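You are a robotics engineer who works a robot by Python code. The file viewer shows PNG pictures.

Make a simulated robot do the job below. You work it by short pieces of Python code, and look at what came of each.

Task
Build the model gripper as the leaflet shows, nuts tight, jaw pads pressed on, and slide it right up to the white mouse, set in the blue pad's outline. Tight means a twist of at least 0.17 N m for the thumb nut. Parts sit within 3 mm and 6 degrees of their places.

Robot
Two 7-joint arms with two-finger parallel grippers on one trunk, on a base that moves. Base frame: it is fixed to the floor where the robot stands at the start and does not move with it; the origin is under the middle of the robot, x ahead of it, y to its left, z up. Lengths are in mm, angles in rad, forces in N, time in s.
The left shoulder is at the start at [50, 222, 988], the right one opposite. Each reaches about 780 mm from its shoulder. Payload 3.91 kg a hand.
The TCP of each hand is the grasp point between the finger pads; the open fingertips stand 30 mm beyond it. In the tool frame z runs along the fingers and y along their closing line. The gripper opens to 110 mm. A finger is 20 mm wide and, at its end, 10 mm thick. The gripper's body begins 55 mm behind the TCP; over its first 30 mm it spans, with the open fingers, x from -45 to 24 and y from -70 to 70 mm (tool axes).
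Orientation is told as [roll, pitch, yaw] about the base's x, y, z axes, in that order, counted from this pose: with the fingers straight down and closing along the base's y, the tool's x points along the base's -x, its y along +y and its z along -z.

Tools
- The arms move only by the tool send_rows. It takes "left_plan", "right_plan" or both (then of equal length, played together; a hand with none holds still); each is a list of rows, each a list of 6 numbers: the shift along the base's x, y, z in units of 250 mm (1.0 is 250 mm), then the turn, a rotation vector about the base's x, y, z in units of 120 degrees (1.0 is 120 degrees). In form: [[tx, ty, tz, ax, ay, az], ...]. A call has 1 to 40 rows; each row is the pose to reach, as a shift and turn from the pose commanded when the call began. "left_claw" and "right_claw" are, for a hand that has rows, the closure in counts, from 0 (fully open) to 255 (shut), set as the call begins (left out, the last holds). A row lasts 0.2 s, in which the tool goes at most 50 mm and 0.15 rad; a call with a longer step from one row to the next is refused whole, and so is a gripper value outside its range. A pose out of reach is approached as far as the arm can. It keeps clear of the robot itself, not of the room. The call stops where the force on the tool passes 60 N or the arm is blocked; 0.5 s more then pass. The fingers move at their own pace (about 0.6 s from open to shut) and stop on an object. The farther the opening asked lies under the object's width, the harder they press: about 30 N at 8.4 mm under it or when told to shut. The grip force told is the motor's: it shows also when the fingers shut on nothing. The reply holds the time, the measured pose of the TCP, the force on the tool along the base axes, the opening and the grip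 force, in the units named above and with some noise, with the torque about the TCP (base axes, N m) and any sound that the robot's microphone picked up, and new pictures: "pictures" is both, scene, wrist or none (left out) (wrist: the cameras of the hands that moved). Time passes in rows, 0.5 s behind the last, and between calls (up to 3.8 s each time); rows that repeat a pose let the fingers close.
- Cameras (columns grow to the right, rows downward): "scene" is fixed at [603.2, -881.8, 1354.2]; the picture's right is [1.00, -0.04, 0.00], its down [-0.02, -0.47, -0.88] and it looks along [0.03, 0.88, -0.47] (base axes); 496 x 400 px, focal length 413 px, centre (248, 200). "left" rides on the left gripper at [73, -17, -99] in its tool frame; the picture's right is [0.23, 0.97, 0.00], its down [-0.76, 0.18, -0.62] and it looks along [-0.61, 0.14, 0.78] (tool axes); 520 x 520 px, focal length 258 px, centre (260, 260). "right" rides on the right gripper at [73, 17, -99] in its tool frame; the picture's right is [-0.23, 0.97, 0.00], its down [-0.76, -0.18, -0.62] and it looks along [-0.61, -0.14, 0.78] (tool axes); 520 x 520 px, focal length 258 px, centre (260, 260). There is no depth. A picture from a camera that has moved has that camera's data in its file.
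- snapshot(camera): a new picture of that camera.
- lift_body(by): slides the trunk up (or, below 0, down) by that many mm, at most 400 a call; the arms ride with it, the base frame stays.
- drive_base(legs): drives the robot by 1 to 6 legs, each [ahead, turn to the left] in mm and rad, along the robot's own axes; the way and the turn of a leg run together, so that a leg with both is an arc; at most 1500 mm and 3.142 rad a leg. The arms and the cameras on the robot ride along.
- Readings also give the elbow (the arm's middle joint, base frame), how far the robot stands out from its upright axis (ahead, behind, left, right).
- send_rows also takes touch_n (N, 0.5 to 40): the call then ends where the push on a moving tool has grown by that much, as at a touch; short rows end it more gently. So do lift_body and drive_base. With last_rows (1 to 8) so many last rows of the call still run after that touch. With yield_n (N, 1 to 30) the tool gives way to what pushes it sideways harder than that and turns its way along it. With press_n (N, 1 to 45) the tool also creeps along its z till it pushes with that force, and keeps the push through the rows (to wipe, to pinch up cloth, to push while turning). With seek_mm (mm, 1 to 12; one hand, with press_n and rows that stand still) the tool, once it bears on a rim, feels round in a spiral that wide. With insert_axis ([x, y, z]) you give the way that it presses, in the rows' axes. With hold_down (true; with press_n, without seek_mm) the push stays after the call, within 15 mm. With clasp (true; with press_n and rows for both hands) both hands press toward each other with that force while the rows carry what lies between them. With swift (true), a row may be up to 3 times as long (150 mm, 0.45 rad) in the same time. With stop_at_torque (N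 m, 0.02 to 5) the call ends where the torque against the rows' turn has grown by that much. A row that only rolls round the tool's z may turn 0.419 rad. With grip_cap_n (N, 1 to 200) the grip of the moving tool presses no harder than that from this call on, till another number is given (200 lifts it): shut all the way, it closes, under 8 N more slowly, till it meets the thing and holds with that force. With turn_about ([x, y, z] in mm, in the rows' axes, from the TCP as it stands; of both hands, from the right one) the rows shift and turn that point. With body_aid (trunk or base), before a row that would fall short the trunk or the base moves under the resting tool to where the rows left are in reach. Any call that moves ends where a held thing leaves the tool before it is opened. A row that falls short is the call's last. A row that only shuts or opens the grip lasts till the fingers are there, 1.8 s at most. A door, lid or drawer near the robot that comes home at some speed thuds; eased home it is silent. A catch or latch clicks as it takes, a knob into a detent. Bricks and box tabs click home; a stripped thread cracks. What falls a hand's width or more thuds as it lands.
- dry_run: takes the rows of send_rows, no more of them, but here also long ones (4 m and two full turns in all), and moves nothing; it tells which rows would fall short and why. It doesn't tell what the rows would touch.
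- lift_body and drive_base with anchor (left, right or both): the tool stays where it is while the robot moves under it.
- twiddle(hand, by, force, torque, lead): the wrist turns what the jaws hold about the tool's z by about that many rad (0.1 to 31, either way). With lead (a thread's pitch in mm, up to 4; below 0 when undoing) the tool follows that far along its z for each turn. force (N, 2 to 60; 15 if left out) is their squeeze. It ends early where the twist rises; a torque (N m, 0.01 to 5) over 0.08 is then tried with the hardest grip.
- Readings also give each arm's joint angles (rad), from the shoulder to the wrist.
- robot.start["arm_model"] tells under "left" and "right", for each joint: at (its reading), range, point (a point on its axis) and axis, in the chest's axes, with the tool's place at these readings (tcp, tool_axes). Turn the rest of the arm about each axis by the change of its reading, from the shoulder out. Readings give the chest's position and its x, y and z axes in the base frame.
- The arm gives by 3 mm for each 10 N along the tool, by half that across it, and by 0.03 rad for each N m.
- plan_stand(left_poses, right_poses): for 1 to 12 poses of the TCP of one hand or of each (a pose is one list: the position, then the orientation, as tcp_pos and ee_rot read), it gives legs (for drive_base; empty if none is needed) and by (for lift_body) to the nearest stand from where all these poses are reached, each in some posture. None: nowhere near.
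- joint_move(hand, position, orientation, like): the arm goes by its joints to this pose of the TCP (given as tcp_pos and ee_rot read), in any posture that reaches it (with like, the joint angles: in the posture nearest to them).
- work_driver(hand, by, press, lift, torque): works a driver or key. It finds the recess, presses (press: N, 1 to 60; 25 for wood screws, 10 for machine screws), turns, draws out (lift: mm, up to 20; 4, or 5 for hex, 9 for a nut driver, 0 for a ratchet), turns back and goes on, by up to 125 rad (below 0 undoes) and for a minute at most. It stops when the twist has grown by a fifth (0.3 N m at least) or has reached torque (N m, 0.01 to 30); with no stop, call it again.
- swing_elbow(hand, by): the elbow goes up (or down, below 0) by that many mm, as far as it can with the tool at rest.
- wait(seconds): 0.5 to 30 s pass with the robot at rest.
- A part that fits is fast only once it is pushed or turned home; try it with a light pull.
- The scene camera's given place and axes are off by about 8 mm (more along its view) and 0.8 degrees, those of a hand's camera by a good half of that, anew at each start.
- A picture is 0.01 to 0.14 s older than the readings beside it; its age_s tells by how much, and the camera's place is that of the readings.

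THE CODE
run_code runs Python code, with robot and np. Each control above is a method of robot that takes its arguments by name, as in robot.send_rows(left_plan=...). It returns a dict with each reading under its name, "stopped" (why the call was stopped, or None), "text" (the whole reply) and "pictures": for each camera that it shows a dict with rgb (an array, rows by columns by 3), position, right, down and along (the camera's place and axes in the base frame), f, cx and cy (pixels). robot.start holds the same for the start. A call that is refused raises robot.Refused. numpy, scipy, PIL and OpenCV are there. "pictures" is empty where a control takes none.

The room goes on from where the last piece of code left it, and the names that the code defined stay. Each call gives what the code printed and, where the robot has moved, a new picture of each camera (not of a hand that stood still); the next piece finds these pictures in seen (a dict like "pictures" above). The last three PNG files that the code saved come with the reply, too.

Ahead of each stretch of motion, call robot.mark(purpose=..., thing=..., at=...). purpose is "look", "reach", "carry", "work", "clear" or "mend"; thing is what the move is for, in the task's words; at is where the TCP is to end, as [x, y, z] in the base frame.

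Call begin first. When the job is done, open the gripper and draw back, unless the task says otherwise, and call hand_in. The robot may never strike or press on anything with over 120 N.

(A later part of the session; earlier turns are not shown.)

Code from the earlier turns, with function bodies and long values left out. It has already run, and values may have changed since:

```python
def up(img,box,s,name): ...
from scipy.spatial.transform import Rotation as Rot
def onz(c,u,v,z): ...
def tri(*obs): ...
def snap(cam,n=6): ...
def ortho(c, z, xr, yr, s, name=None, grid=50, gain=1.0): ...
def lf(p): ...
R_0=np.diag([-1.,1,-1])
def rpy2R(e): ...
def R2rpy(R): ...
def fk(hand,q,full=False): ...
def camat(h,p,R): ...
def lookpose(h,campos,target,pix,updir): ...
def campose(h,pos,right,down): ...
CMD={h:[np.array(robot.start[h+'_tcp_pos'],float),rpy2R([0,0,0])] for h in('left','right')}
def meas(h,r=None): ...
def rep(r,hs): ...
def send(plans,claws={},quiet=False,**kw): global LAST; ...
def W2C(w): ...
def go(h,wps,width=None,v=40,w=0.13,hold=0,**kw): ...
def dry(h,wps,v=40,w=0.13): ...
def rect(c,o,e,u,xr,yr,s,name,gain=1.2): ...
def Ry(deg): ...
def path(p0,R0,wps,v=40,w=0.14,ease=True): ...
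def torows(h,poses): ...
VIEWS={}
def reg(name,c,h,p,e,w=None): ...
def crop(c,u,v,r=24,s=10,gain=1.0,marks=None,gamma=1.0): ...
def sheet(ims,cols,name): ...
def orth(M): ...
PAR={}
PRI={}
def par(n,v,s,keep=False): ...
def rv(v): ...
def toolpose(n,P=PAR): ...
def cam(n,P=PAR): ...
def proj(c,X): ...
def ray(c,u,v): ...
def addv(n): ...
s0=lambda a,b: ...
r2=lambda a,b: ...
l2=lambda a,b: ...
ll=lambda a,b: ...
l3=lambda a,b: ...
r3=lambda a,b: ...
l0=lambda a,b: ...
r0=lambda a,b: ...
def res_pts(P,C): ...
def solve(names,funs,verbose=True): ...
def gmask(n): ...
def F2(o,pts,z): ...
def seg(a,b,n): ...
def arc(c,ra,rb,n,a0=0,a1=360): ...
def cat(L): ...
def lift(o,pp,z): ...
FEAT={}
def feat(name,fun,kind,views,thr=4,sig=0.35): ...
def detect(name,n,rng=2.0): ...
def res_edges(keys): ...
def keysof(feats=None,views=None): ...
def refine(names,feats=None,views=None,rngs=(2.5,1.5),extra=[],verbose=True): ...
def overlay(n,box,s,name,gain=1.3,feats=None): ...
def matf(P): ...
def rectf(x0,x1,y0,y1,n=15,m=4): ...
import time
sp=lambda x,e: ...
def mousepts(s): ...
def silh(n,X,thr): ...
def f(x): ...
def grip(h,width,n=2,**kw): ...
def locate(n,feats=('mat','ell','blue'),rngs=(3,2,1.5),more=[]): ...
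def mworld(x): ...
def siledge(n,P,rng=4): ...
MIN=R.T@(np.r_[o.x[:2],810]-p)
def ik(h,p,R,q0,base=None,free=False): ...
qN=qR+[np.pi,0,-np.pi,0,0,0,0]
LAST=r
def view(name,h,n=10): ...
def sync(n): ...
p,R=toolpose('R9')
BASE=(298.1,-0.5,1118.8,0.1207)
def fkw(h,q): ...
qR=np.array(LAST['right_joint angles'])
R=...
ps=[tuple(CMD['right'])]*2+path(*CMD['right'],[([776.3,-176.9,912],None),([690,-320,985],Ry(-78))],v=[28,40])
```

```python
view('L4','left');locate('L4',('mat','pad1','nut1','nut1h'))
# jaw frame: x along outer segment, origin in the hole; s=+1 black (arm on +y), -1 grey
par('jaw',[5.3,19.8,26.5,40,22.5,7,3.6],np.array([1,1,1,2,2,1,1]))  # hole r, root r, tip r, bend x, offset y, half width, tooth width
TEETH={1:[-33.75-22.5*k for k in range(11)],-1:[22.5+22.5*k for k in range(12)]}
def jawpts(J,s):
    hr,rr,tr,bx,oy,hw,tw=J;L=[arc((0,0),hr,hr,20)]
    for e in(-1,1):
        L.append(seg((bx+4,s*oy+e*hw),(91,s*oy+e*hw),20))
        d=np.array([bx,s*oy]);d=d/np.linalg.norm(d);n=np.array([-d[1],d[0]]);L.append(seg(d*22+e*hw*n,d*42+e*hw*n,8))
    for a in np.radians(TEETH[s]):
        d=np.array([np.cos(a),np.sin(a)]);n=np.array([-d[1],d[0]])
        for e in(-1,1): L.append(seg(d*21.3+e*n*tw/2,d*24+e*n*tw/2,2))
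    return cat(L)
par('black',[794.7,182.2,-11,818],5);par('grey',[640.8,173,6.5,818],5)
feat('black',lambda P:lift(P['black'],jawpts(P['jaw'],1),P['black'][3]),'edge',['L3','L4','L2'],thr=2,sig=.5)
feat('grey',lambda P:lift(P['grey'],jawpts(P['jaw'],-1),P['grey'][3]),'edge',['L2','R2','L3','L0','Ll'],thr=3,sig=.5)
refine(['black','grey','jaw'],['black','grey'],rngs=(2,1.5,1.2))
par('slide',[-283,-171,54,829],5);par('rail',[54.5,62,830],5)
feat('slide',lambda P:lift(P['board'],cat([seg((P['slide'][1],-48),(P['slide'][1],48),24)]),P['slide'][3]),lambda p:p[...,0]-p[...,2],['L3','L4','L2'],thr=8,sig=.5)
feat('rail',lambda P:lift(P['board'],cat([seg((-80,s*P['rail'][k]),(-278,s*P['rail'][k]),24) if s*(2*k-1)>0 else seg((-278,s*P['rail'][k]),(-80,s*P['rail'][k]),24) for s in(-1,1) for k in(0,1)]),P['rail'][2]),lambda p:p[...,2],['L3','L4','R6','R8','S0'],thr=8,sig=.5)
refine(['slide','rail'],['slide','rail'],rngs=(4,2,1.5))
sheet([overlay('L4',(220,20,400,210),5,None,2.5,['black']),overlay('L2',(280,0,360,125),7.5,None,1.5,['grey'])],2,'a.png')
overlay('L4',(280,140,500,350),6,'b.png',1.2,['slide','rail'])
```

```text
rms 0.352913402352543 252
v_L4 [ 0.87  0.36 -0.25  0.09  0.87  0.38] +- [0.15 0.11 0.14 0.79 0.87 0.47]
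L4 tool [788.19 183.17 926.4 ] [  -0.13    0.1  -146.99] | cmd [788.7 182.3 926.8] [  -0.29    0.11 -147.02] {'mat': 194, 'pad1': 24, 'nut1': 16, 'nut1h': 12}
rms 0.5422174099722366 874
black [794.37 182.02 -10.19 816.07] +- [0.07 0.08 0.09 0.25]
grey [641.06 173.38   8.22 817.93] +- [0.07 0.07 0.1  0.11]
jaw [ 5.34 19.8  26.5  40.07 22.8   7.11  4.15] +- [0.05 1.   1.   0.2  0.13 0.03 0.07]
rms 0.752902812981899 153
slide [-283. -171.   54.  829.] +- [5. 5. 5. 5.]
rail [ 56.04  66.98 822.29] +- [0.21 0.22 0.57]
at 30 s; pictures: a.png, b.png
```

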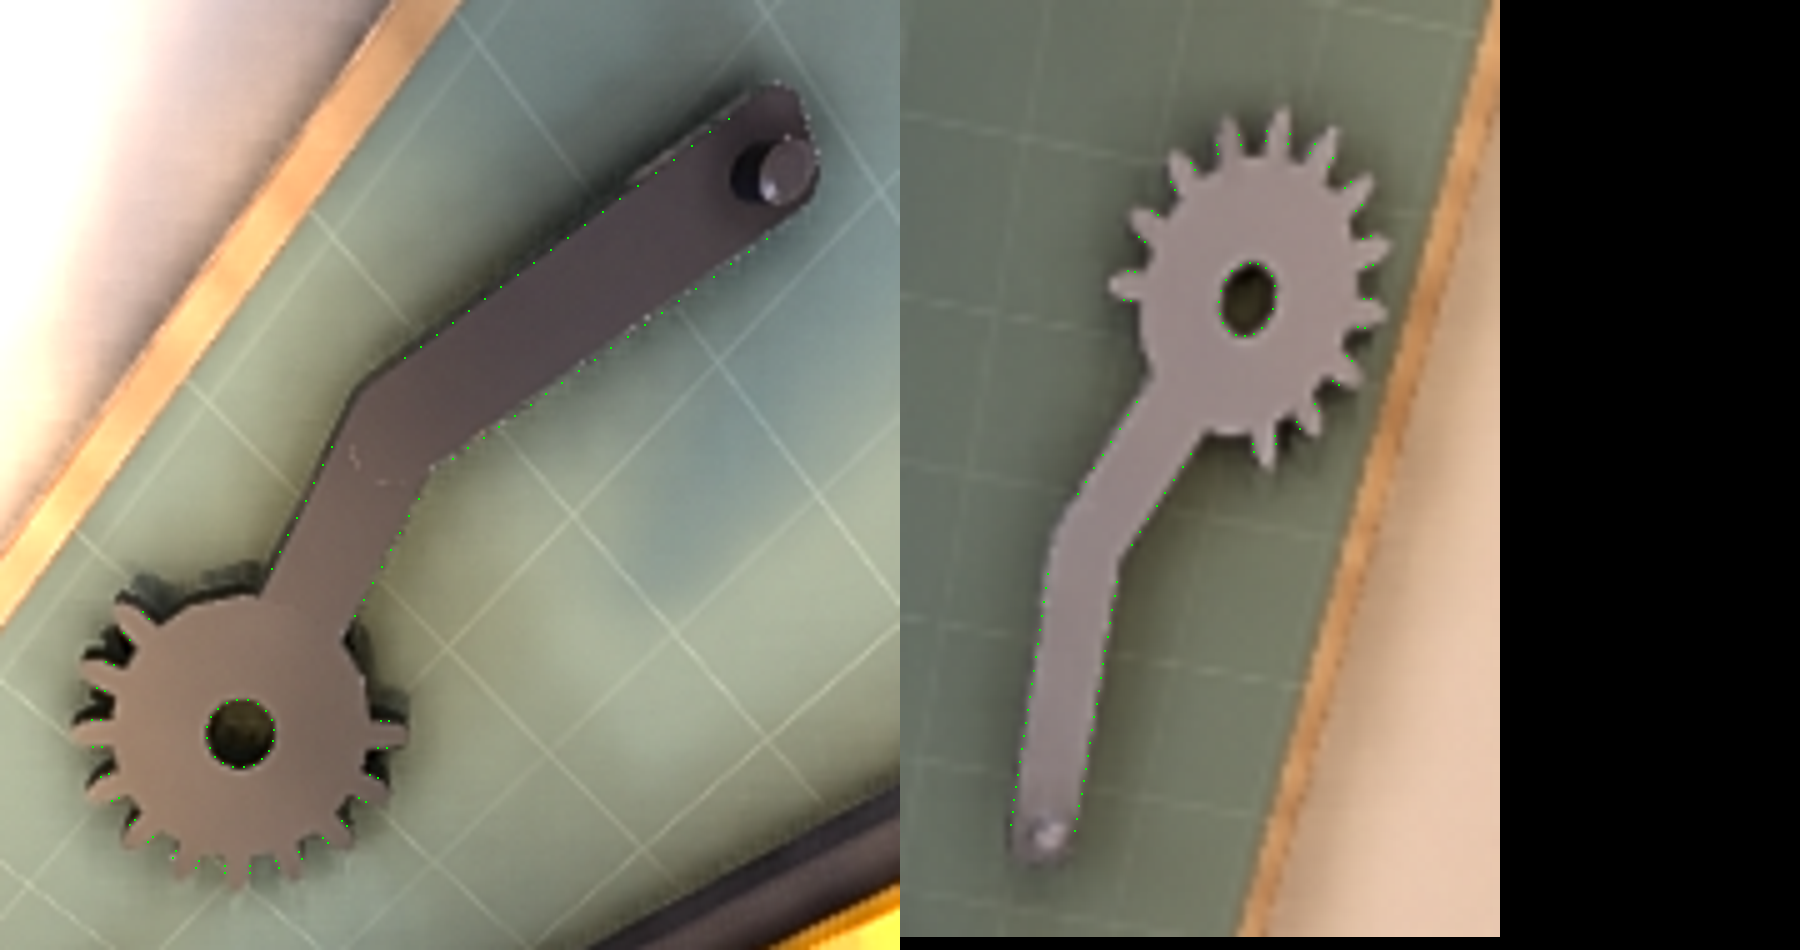

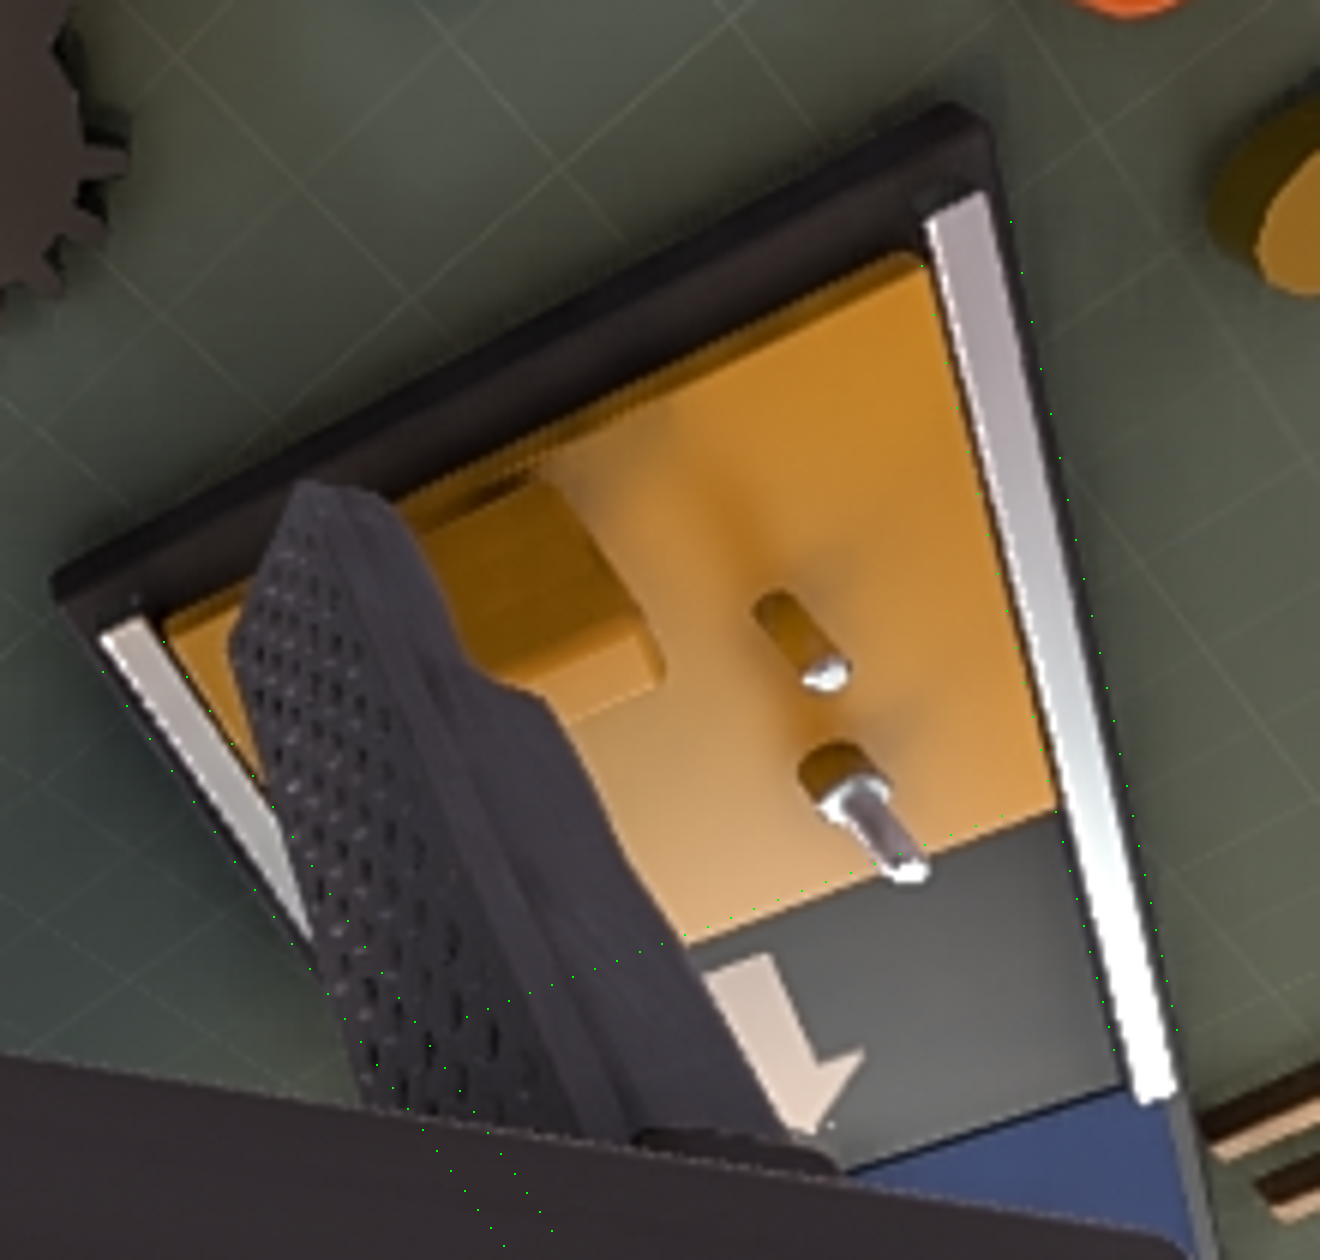

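```python
FEAT['slide']['kind']=lambda p:-(p[...,0]-p[...,2]);FEAT['rail']['kind']=lambda p:-p[...,2]
par('slide',[-283,-169,54,829],5);par('rail',[55.5,63,830],5)
refine(['slide','rail'],['slide','rail'],rngs=(4,2,1.5))
par('black',[794.5,182.1,-10.3,818],np.array([5,5,5,.05]));refine(['black'],['black'],rngs=(1.5,1))
def inb(X):
    b=PAR['board'];a=np.radians(b[2]);d=np.asarray(X)[:2]-b[:2];return np.array([d[0]*np.cos(a)+d[1]*np.sin(a),-d[0]*np.sin(a)+d[1]*np.cos(a)])
print(inb(PAR['p_postF']),inb(PAR['p_postP']))
print('tab top',tri((cam('L4'),280+664/6,140+678/6),(cam('L2'),983/4,672/4)))
print('bpin',tri((cam('L4'),220+787/5,20+171/5),(cam('S0'),215+565/5,165+75/5),(cam('L2'),857/3,601/3)))
dry('left',[([794.5,182.1,890],Ry(214.7)),([794.5,182.1,842],None),([794.5,182.1,900],None),([836,15,920],Ry(124.3)),([836,15,861],None)])
```

```text
rms 0.4308772245117754 273
slide [-283.   -169.31   54.    829.98] +- [5.   0.18 5.   0.22]
rail [ 55.72  62.56 827.94] +- [0.11 0.11 0.24]
rms 0.619007345915452 301
black [794.77 182.44 -10.34 817.97] +- [0.05 0.04 0.04 0.05]
[-200.464   23.797] [-235.442   24.088]
tab top (array([826.756,  95.007, 875.879]), [1.8598911252116224, 1.8598911252117667])
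bpin (array([887.404, 187.514, 827.032]), [1.327661489691595, 1.1837046684521952, 2.0589865782619694])
every row is in reach
at 30 s; pictures: scene
```

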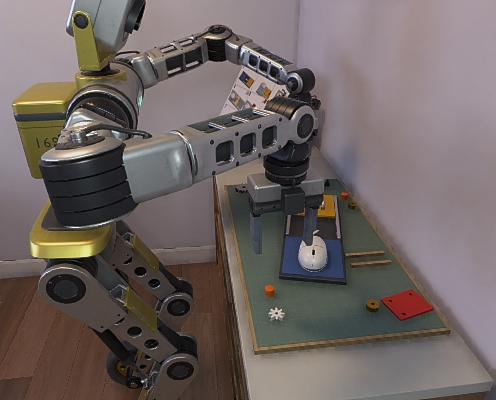

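```python
sync('L4');CMD['left'][0]=np.array([788.2,182.7,926.0])
robot.mark(purpose='reach',thing='black jaw',at=[794.6,182.3,842.3])
go('left',[([794.6,182.3,885],Ry(214.7)),([794.6,182.3,842.3],None)],v=[26,18],width=68)
view('L5','left');locate('L5',('mat','black'))
up(VIEWS['L5']['rgb']*1.0,(100,0,480,330),3.5,'a.png')
```

```text
t 31.6 stopped: None {"left joints allow a turn about the tool's z of": [4.363, -1.745], 'stops so far': 1}
  left [793.0, 182.0, 841.3] [-0.003, 0.001, -2.535] F [0.1, -0.8, -0.3] T [0.0, 0.0, 0.0] w 68.0 g 0.2 
   q [1.689, 0.382, -2.056, 1.351, -1.354, 1.175, 1.384] elb [589.1, 353.2, 1139.7] chest [299.3, 0.4, 1116.5] cmd [794.6 182.3 842.3]
rms 0.7102525680533425 181
v_L5 [ 0.69  0.43  0.14  1.35 -0.23 -1.25] +- [0.07 0.06 0.12 1.25 1.16 0.72]
L5 tool [793.64 182.26 842.14] [  -0.28    0.08 -145.27] | cmd [794.6 182.3 842.3] [   0.     0.  -145.3] {'mat': 60, 'black': 115}
at 32 s; pictures: scene, left, a.png
```

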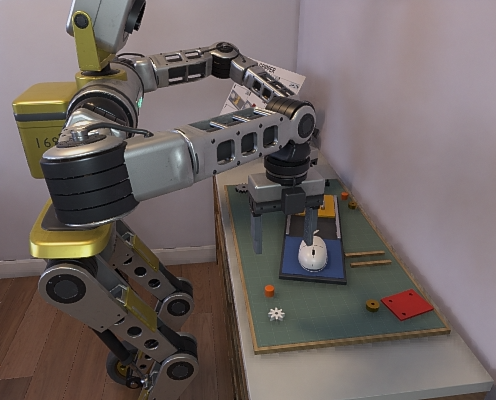

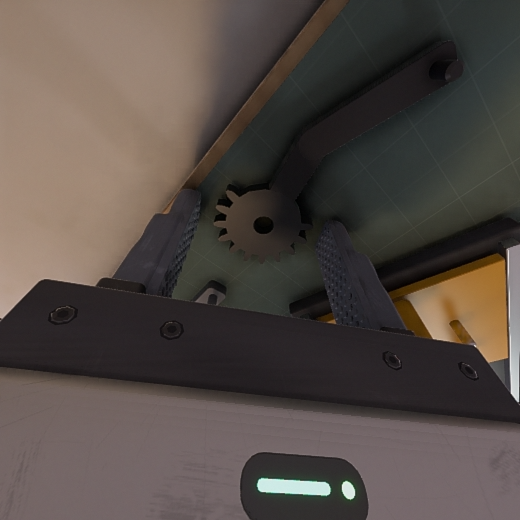

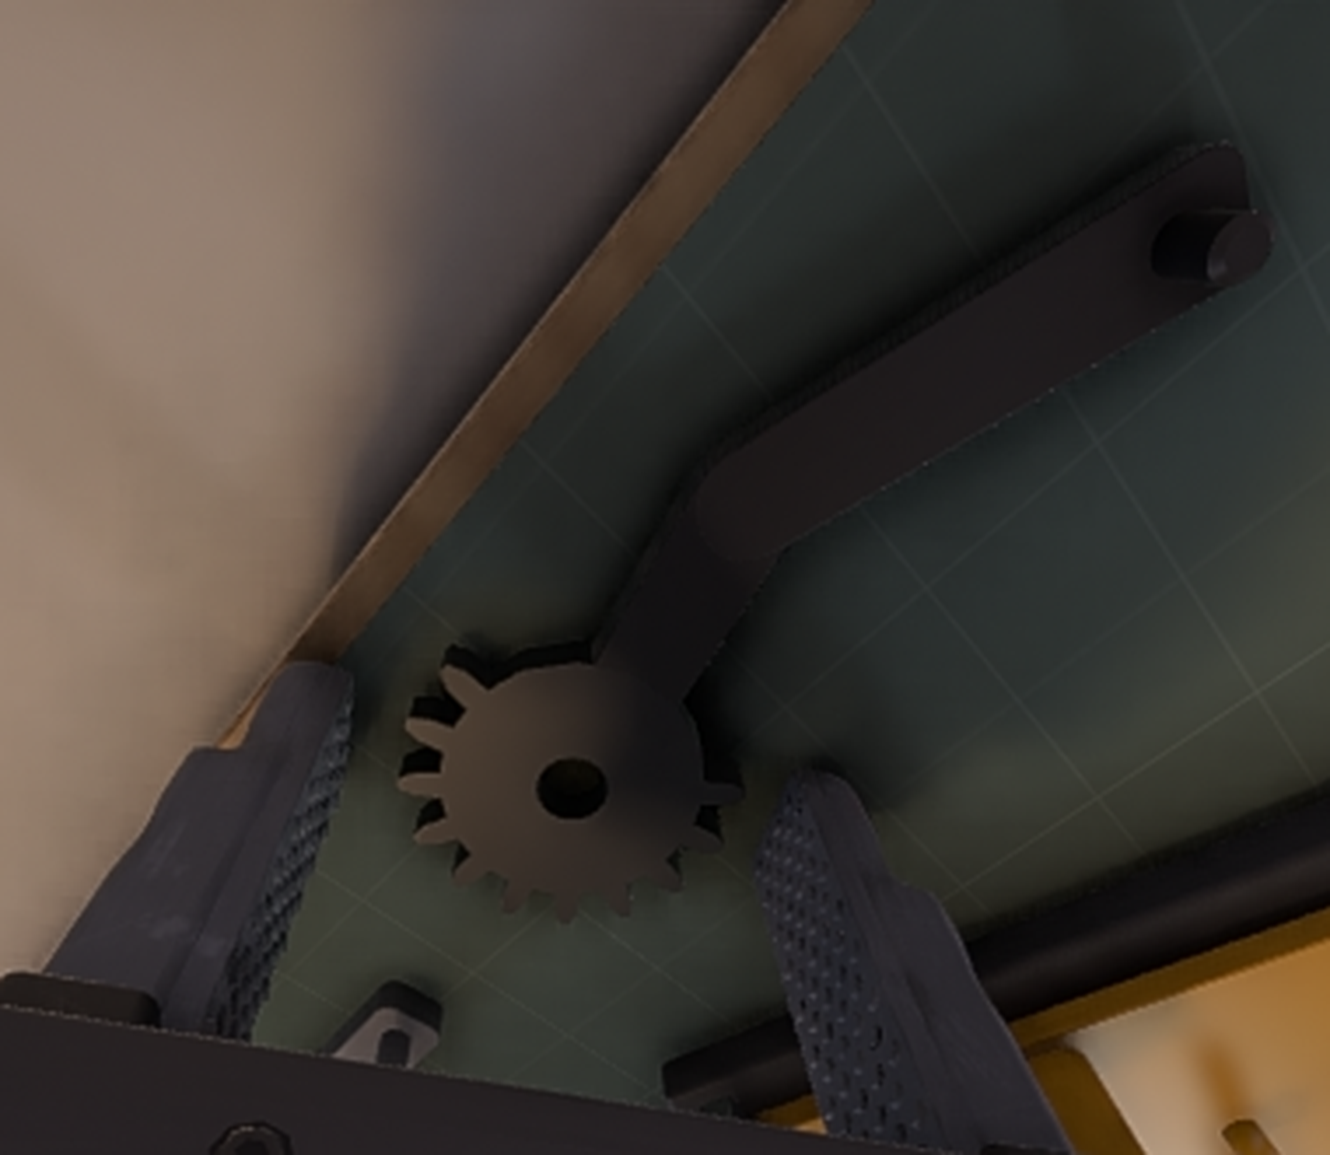

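```python
grip('left',44,3)
view('L6','left');locate('L6',('mat',))
robot.mark(purpose='carry',thing='black jaw onto its post',at=[836.3,15.7,862])
wp=[([795,178,926],Ry(212)),([836.3,25,926],Ry(128)),([836.3,15.7,903],Ry(124.35))]
dry('left',wp)
go('left',wp,v=[30,35,15])
view('L7','left');locate('L7',('mat','slide','rail','blue'))
overlay('L7',(0,0,520,350),3,'a.png',1.3)
```

```text
t 32.5 stopped: None {'left_mean force': [0.14, 0.16, 0.16], 'right_mean force': [0.05, -0.06, -0.06], "left joints allow a turn about the tool's z of": [4.363, -1.745], 'stops so far': 1}
  left [793.0, 182.0, 841.2] [-0.003, 0.003, -2.535] F [0.7, -0.2, -0.5] T [0.02, -0.04, -0.01] w 51.2 g 24.0 
   q [1.689, 0.382, -2.056, 1.353, -1.356, 1.173, 1.386] elb [589.8, 356.4, 1140.5] chest [299.2, 0.4, 1116.5] cmd [794.6 182.3 842.3]
rms 0.4205134164388843 65
v_L6 [ 0.55  0.74  0.34 -0.02 -0.41 -0.59] +- [0.1  0.14 0.16 1.39 1.24 1.03]
L6 tool [793.48 182.55 842.28] [  -0.19    0.14 -145.23] | cmd [794.6 182.3 842.3] [   0.     0.  -145.3] {'mat': 59}
every row is in reach
t 36.4 stopped: None {"left joints allow a turn about the tool's z of": [2.793, -3.316], 'stops so far': 1}
  left [835.8, 15.0, 902.9] [-0.001, 0.001, 2.172] F [0.6, -0.2, -0.6] T [-0.01, -0.01, -0.03] w 51.2 g 24.0 
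   q [1.637, -0.141, -1.841, 0.782, -1.326, 1.422, -0.194] elb [617.0, 202.2, 1131.5] chest [297.9, -0.2, 1118.2] cmd [836.3  15.7 903. ]
rms 0.6332838918207467 260
v_L7 [ 0.38 -0.31 -0.03  1.42  2.28  0.37] +- [0.07 0.1  0.08 0.78 0.69 0.33]
L7 tool [836.29  14.58 902.87] [ -0.02  -0.08 124.44] | cmd [836.3  15.7 903. ] [  0.     0.   124.35] {'mat': 149, 'slide': 10, 'rail': 79, 'blue': 16}
at 36 s; pictures: scene, left, a.png
```

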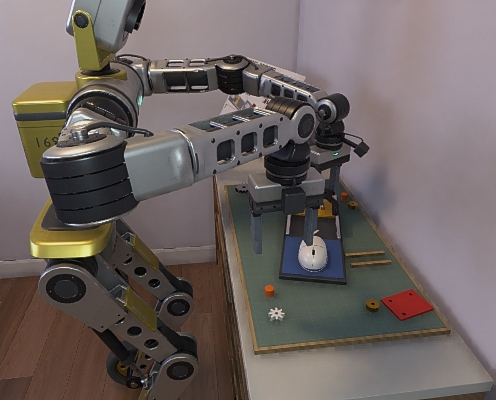

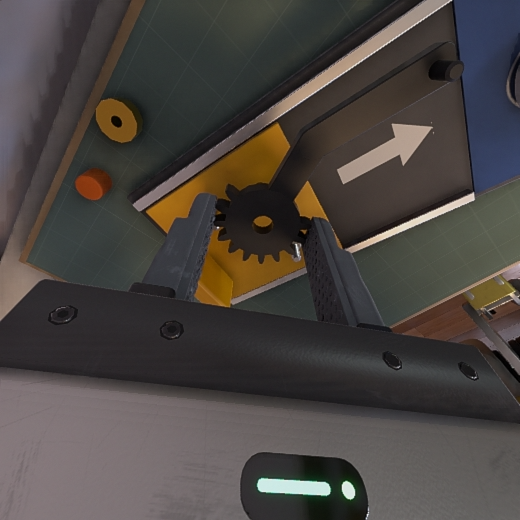

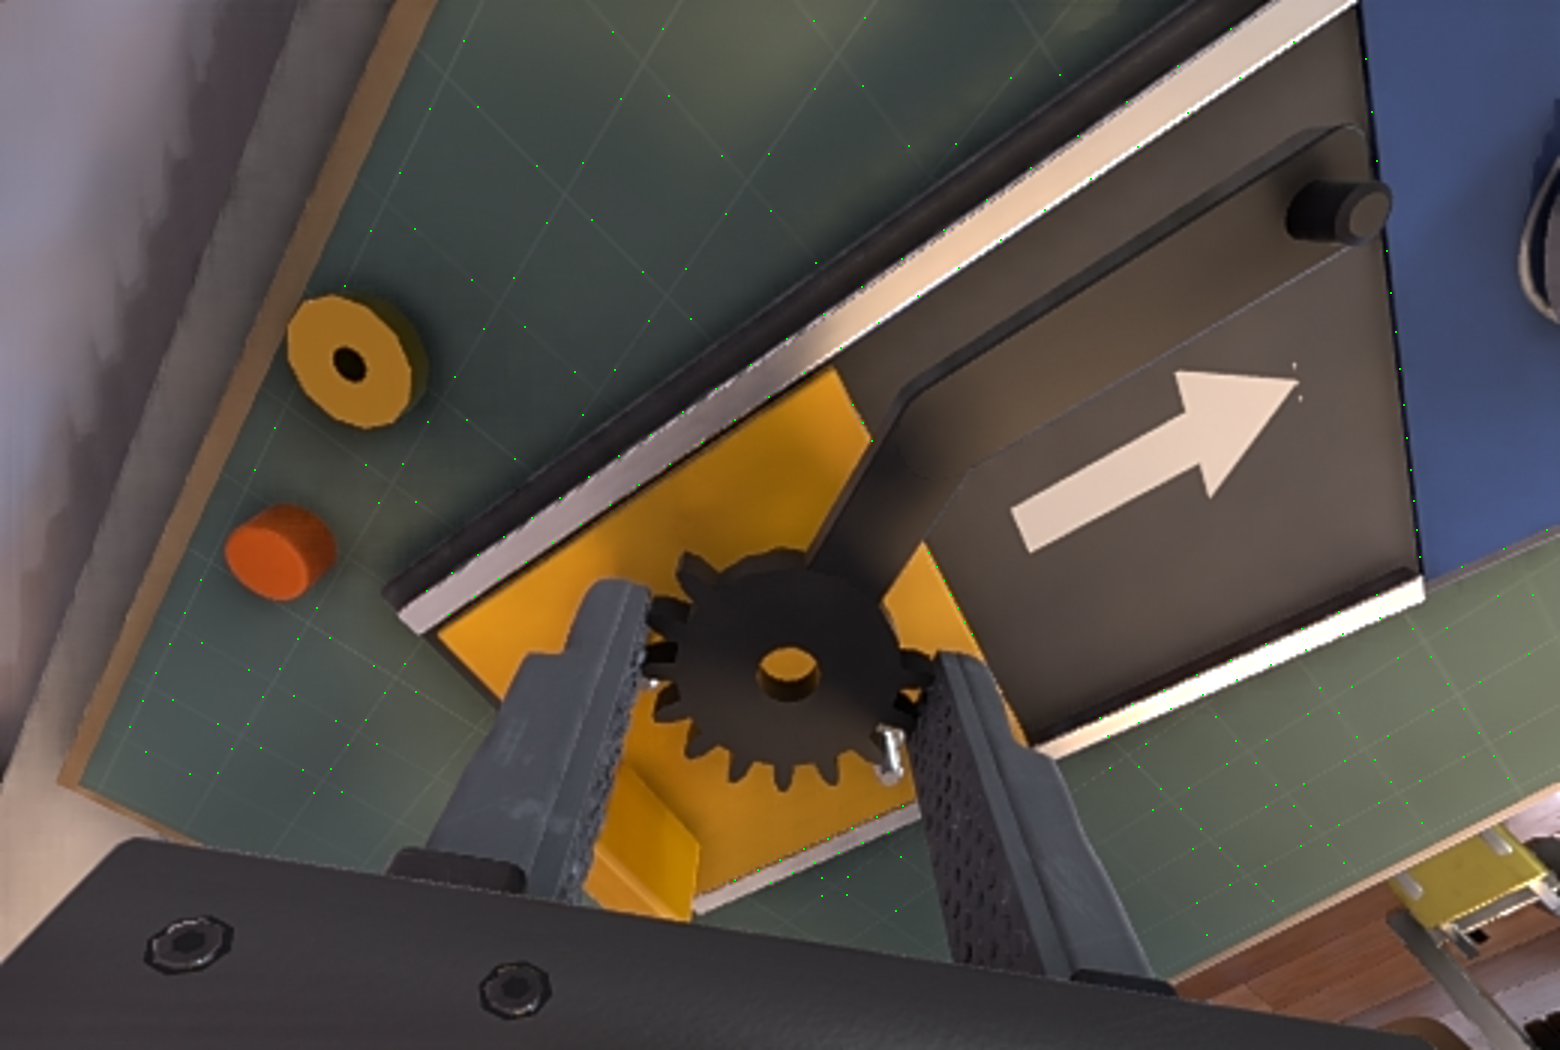

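```python
par('post',[-199.8,24,36,5,3,3],np.array([2,.02,.02,.3,.3,.3]))  # x, half gap, pinion offset, r low, r stud, r pinion post
def postxy(P,k):
    x,g,d=P['post'][:3];return F2(P['board'],[{'F':(x,g),'N':(x,-g),'P':(x-d,g)}[k]],0)[0,:2]
def postfeat(k,n,parts):
    d=cam(n)['position'][:2]-postxy(PAR,k);a=np.degrees(np.arctan2(d[1],d[0]));d/=np.linalg.norm(d);t=np.array([-d[1],d[0]])
    def fun(P):
        c=postxy(P,k);z0=P['slide'][3];A=[];B=[];rl=P['post'][5 if k=='P' else 3]
        for nm,r,za,zb,m in(('low',rl,1.5,15 if k=='P' else 6,5),('stud',P['post'][4],13,22,8)):
            if nm in parts:
                for s in(-1,1):
                    z=z0+np.linspace(za,zb,m);X=np.c_[np.tile(c+s*r*t,(m,1)),z];A.append(X);B.append(X+[0,0,.05])
        if 'base' in parts:
            x,y=lift((0,0,0),arc(c,rl,rl,10,a-75,a+75),z0);A.append(x);B.append(y)
        return np.concatenate(A),np.concatenate(B)
    feat('post'+k+n,fun,'edge',[n],thr=5,sig=.5);return 'post'+k+n
PF=[postfeat('F',n,('low','stud','base')) for n in('L3','L4')]+[postfeat('P',n,('low','base')) for n in('L3','L4','L5','L6')]+[postfeat(k,'L2',('base','low')) for k in 'FNP']+[postfeat('N','L7',('stud',))]
for n in('L5','L6'): gmask(n)[310:345,440:480]=1
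gmask('L7')[238:265,288:304]=1
for f_ in('nut1','nut1h','pad1'): FEAT[f_]['views'].append('L7')
for f_,vs in(('nut2',['R6','R7','R10']),('nut2h',['R6','R7','R10']),('pad2',['R10'])): FEAT[f_]['views']+=vs
refine(['post'],PF)
t=time.time();refine(list(PAR),extra=[res_pts],rngs=(1.2,),verbose=False);print(time.time()-t)
for k in('m_left','m_right','mat','board','slide','post','black','grey','jaw','p_nut1','p_pad1','p_nut2','p_pad2'):print(k,PAR[k])
def held(name,n,pts,init,sig,kind='edge',thr=3):
    # part frame in the tool frame: x,y,z (top face), yaw, tilts (deg)
    par(name,init,np.array(sig))
    def fun(P):
        o,M=heldpose(name,n,P);a,b=pts(P);g=lambda a:o+(np.c_[a,np.zeros(len(a))] if a.shape[1]==2 else a)@M.T
        return g(a),g(b)
    feat(name+n,fun,kind,[n],thr=thr,sig=.5);return name+n
def heldpose(name,n,P=PAR):
    tp,R=toolpose(n,P);x=P[name];return tp+R@x[:3],R@R_0@Rot.from_euler('zyx',x[3:6],degrees=True).as_matrix()
hf=held('hb','L7',lambda P:jawpts(P['jaw'],1),[1,0,24.3,135,0,0],[2,2,.2,3,.5,.5])
refine(['hb'],[hf],rngs=(2.5,1.2))
o,M=heldpose('hb','L7');print('hole',o,Rot.from_matrix(M).as_euler('xyz',degrees=True),'post',postxy(PAR,'F'))
sheet([overlay('L7',(200,160,330,280),7,None,2.2,[hf,'postNL7']),overlay('L4',(395,230,445,295),13,None,1.2,['postFL4','postPL4'])],2,'a.png')
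```

```text
rms 1.002320291162742 214
post [-200.09   24.05   36.      4.73    1.94    2.76] +- [0.08 0.02 0.02 0.08 0.08 0.05]
17.173542261123657
m_left [-2.932 -0.161  3.579  4.168  1.05  -1.916]
m_right [ 1.391  2.282  5.21   2.495 -2.039  2.387]
mat [904.383 124.973   5.034 810.382  24.984]
board [ 776.388 -176.584 -100.604]
slide [-283.    -169.344   54.     830.957]
post [-200.116   24.03    36.003    4.837    1.873    2.901]
black [794.632 182.287 -10.271 817.996]
grey [640.826 173.268   8.303 818.166]
jaw [ 5.349 19.8   26.5   40.04  22.914  6.987  4.092]
p_nut1 [925.44   52.304 824.299]
p_pad1 [916.928 104.742 825.625]
p_nut2 [ 860.824 -324.683  824.45 ]
p_pad2 [ 674.249 -274.919  825.623]
rms 1.008966173364393 109
hb [  1.03   0.32  24.67 134.87  -0.48  -0.9 ] +- [0.12 0.06 0.19 0.12 0.31 0.34]
hole [836.248  14.057 878.307] [   0.376    1.012 -100.67 ] post [836.831  15.694]
at 36 s; pictures: a.png
```

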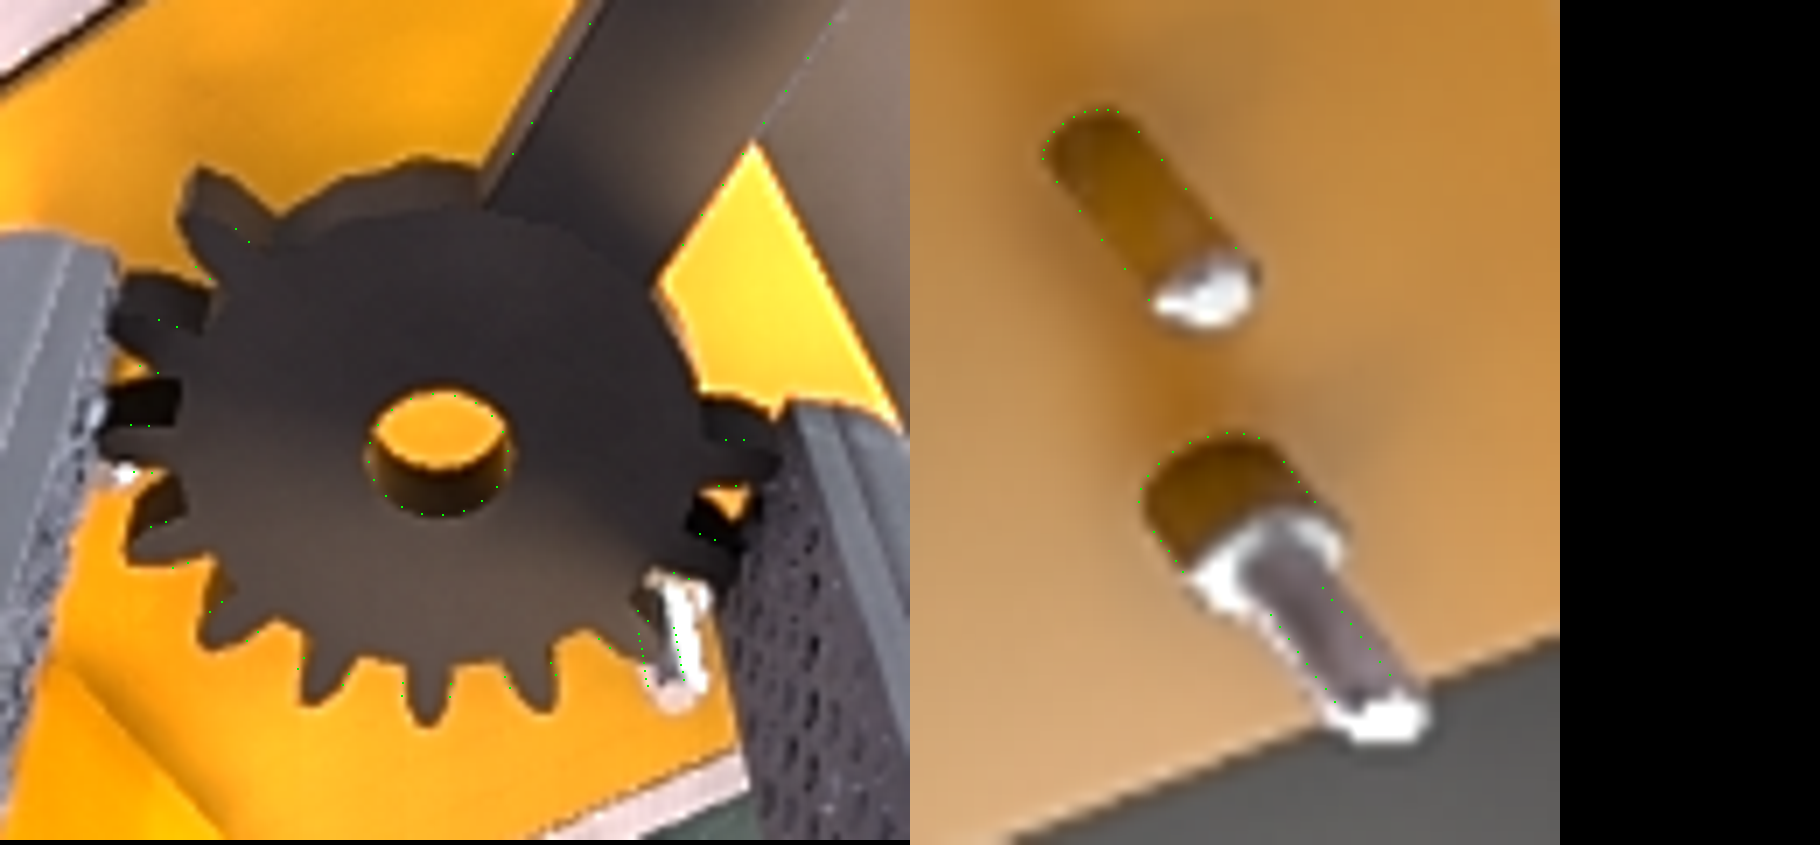

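```python
def postfeat(k,n,parts):
    d=cam(n)['position'][:2]-postxy(PAR,k);a=np.degrees(np.arctan2(d[1],d[0]));d/=np.linalg.norm(d);t=np.array([-d[1],d[0]]);out=[]
    for nm in parts:
        def fun(P,nm=nm):
            c=postxy(P,k);z0=P['slide'][3];A=[];B=[];rl=P['post'][5 if k=='P' else 3]
            if nm=='base': return lift((0,0,0),arc(c,rl,rl,10,a-75,a+75),z0)
            r,za,zb,m=(rl,1.5,14 if k=='P' else 6,5) if nm=='low' else (P['post'][4],14,23,8)
            for s in(-1,1):
                z=z0+np.linspace(za,zb,m);X=np.c_[np.tile(c+s*r*t,(m,1)),z];A.append(X);B.append(X+[0,0,.05*s])
            return np.concatenate(A),np.concatenate(B)
        feat('post'+k+nm+n,fun,(lambda p:p[...,0]-p[...,2]) if nm=='stud' else (lambda p:p[...,0]),[n],thr=5,sig=.5);out.append('post'+k+nm+n)
    return out
for f_ in PF: FEAT.pop(f_)
PRI['post'][0][4]=2.9;PAR['post'][4]=2.9
PF=sum([postfeat('F',n,('low','stud','base')) for n in('L3','L4')]+[postfeat('P',n,('low','base')) for n in('L3','L4','L5','L6')]+[postfeat(k,'L2',('base','low')) for k in 'FNP']+[postfeat('N','L7',('stud',))],[])
refine(['post'],PF,rngs=(1.5,1.2))
par('hb',[1,0.3,24.3,135,0,0],np.array([2,2,.05,3,.1,.1]));refine(['hb'],[hf],rngs=(1.2,1.))
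def aim(name,n,target,yaw,local=(0,0,0)):
    # tool pose that puts the held part's point at target with the given heading, tool kept at its commanded lean
    h=VIEWS[n]['hand'];x=PAR[name];Mt=R_0@Rot.from_euler('zyx',x[3:6],degrees=True).as_matrix();R=CMD[h][1];M=R@Mt
    if yaw is not None: R=rv([0,0,np.radians(yaw)-np.arctan2(M[1,0],M[0,0])])@R
    return np.array(target,float)-R@(x[:3]+Mt@np.array(local,float)),R
TH=PAR['board'][2]
p,R=aim('hb','L7',[*postxy(PAR,'F'),853],TH);print(p,np.degrees(R2rpy(R)))
go('left',[(p+[.4,.5,0],R)],v=10)
view('L8','left');locate('L8',('mat','slide','rail','blue','nut1','nut1h','pad1'))
o,M=heldpose('hb','L8');print('hole',o,Rot.from_matrix(M).as_euler('xyz',degrees=True),'post',postxy(PAR,'F'))
def circ(c,r,z,n=16): return F2((0,0,0),arc(c,r,r,n)[0],z)
sheet([crop(VIEWS['L8'],263,224,20,18,2.2),crop(VIEWS['L8'],263,224,20,18,2.2,proj(cam('L8'),np.r_[circ(o,5.35,o[2]),circ(postxy(PAR,'F'),2.9,856)])),crop(VIEWS['L6'],450,70,20,18,3.5),crop(VIEWS['L8'],450,70,20,18,2.2)],2,'a.png')
```

```text
rms 0.6058096116644792 225
post [-199.65   24.05   36.02    5.08    3.16    3.07] +- [0.07 0.02 0.02 0.07 0.06 0.05]
rms 0.6999491696289144 96
hb [  1.22   0.24  24.3  134.96   0.02   0.01] +- [0.06 0.05 0.05 0.06 0.1  0.1 ]
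[836.271  16.378 877.304] [  0.      0.    124.434]
t 37.5 stopped: None {"left joints allow a turn about the tool's z of": [2.793, -3.316], 'stops so far': 1}
  left [836.8, 17.3, 876.8] [-0.002, -0.001, 2.172] F [-0.7, -0.1, 0.3] T [0.03, 0.04, 0.0] w 51.2 g 24.0 
   q [1.588, -0.15, -1.859, 0.757, -1.346, 1.386, -0.204] elb [616.6, 199.4, 1119.1] chest [298.0, -0.3, 1118.2] cmd [836.671  16.878 877.304]
rms 0.5924651213267198 279
v_L8 [ 1.09 -1.04  0.46 -0.93 -0.72  2.12] +- [0.04 0.08 0.05 0.76 0.56 0.27]
L8 tool [837.2   16.12 877.79] [ -0.08  -0.01 124.61] | cmd [836.671  16.878 877.304] [  0.     0.   124.43] {'mat': 127, 'slide': 6, 'rail': 68, 'blue': 13, 'nut1': 24, 'nut1h': 12, 'pad1': 23}
hole [837.722  15.004 853.49 ] [   0.064    0.046 -100.431] post [836.761  15.234]
at 38 s; pictures: scene, left, a.png
```

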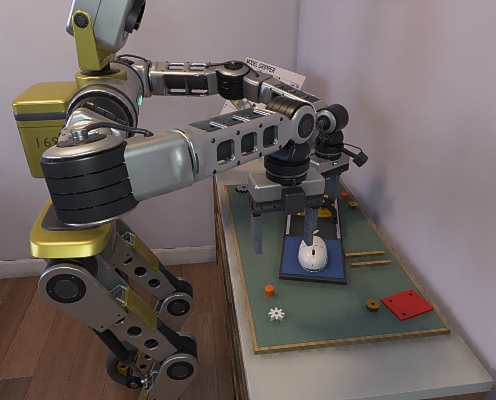

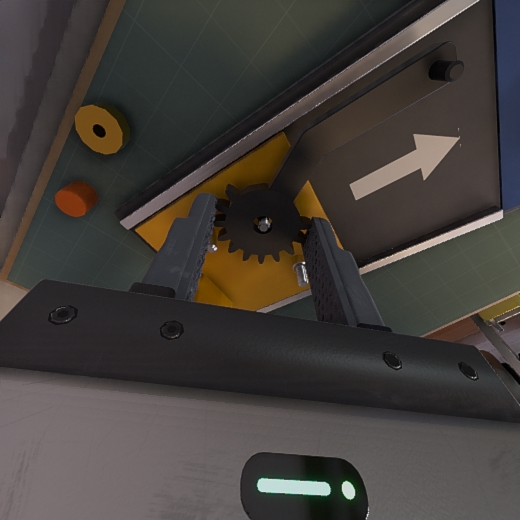

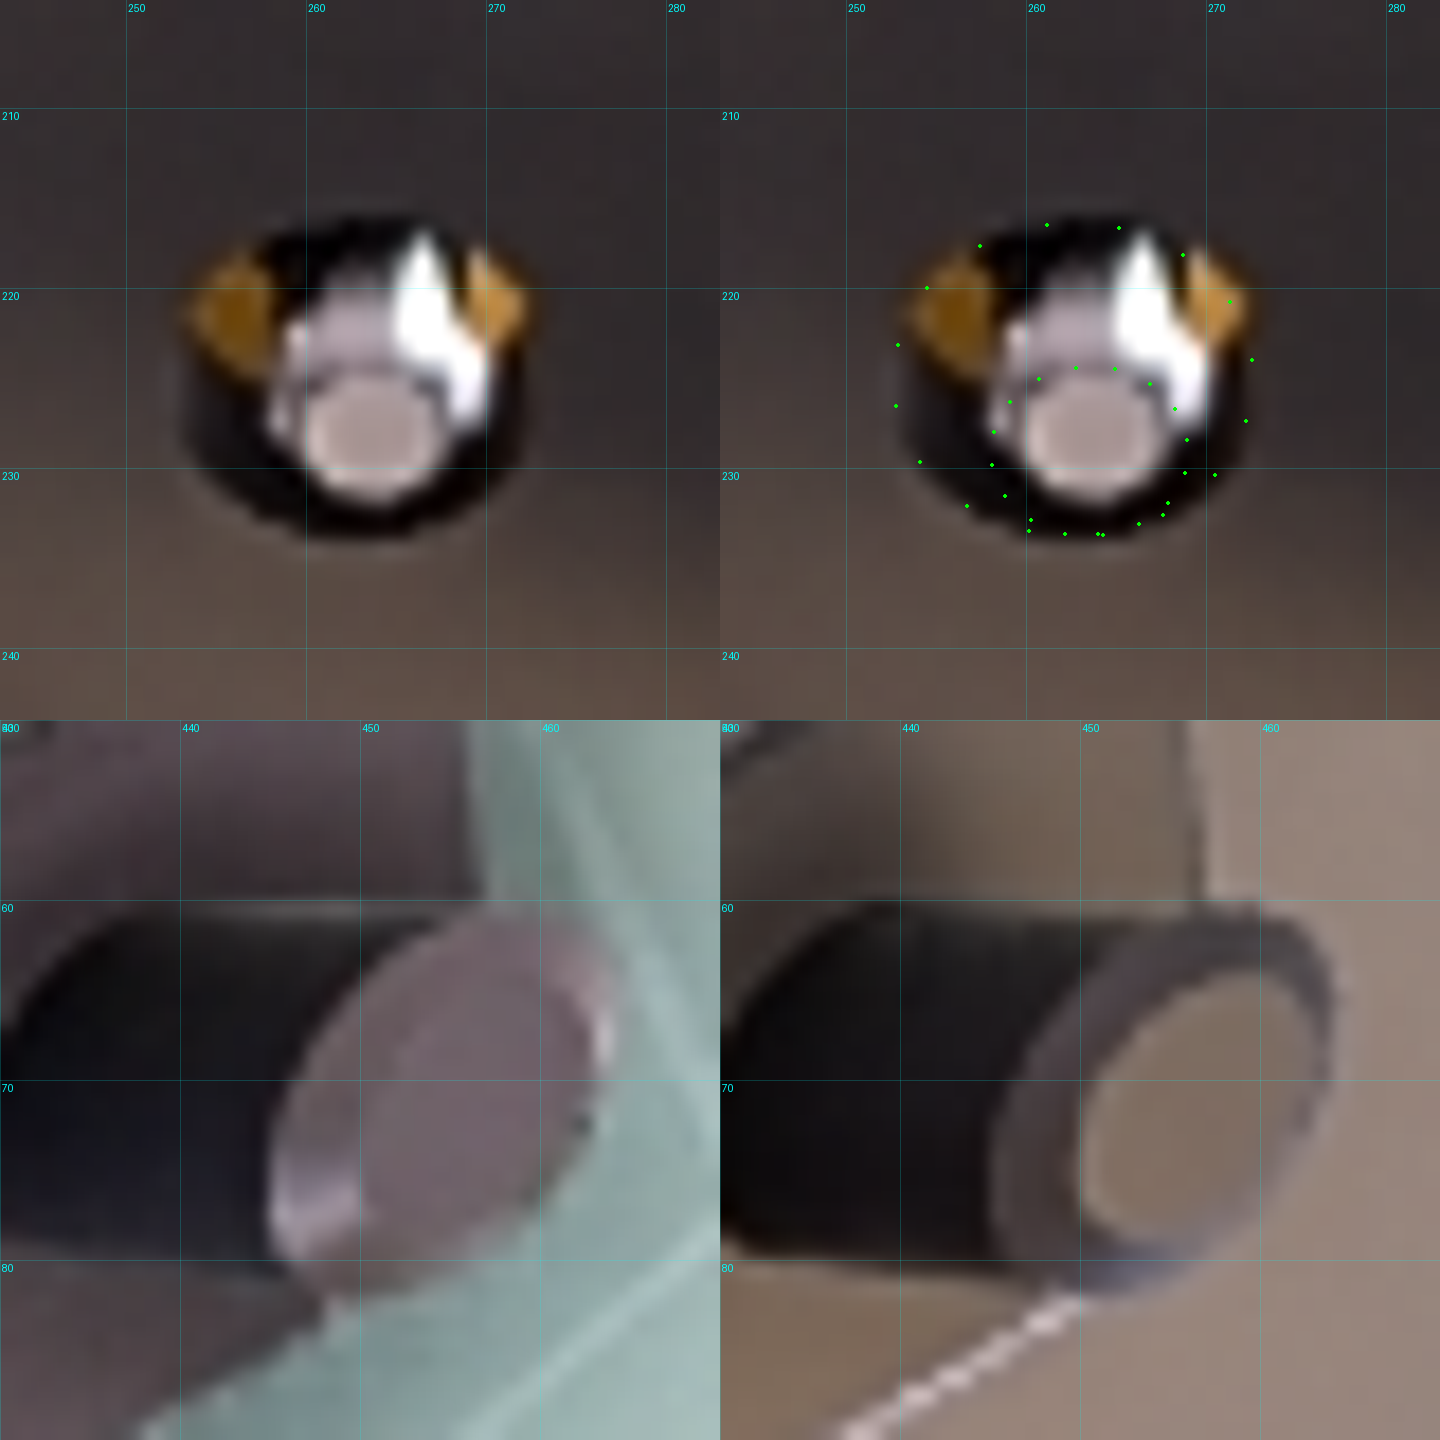

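```python
p,R=aim('hb','L8',[*postxy(PAR,'F'),838.0],TH);p=p+[0,.3,0]
go('left',[(p+[0,0,12],R),(p,R)],v=3,touch_n=8)
view('L9','left');locate('L9',('mat','slide','rail','blue','nut1','nut1h','pad1'))
o,M=heldpose('hb','L9');print('hole',o,Rot.from_matrix(M).as_euler('xyz',degrees=True),'post',postxy(PAR,'F'))
sheet([crop(VIEWS['L9'],263,224,40,9,2.2),crop(VIEWS['L9'],263,224,20,18,2.2,proj(cam('L9'),np.r_[circ(o,5.35,o[2]),circ(postxy(PAR,'F'),2,855.3)])),crop(VIEWS['L8'],450,70,20,18,2.2),crop(VIEWS['L9'],450,70,20,18,2.2)],2,'a.png')
```

```text
t 39.3 stopped: None {"left joints allow a turn about the tool's z of": [2.793, -3.316], 'stops so far': 1}
  left [835.2, 17.6, 863.8] [-0.002, -0.001, 2.171] F [0.0, -0.1, 0.1] T [0.01, -0.01, -0.01] w 51.2 g 23.5 
   q [1.56, -0.154, -1.871, 0.75, -1.358, 1.361, -0.204] elb [618.2, 197.2, 1108.6] chest [297.9, -0.3, 1118.2] cmd [836.271  16.678 862.304]
rms 0.6013318053944919 243
v_L9 [ 1.07 -0.89 -0.63 -0.58 -0.68  1.73] +- [0.04 0.07 0.06 0.82 0.58 0.29]
L9 tool [836.04  16.32 862.4 ] [ -0.07  -0.01 124.55] | cmd [836.271  16.678 862.304] [  0.     0.   124.43] {'mat': 110, 'slide': 6, 'rail': 62, 'nut1': 24, 'nut1h': 12, 'pad1': 23}
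hole [836.553  15.196 838.096] [   0.05     0.04  -100.486] post [836.761  15.234]
at 39 s; pictures: scene, left, a.png
```

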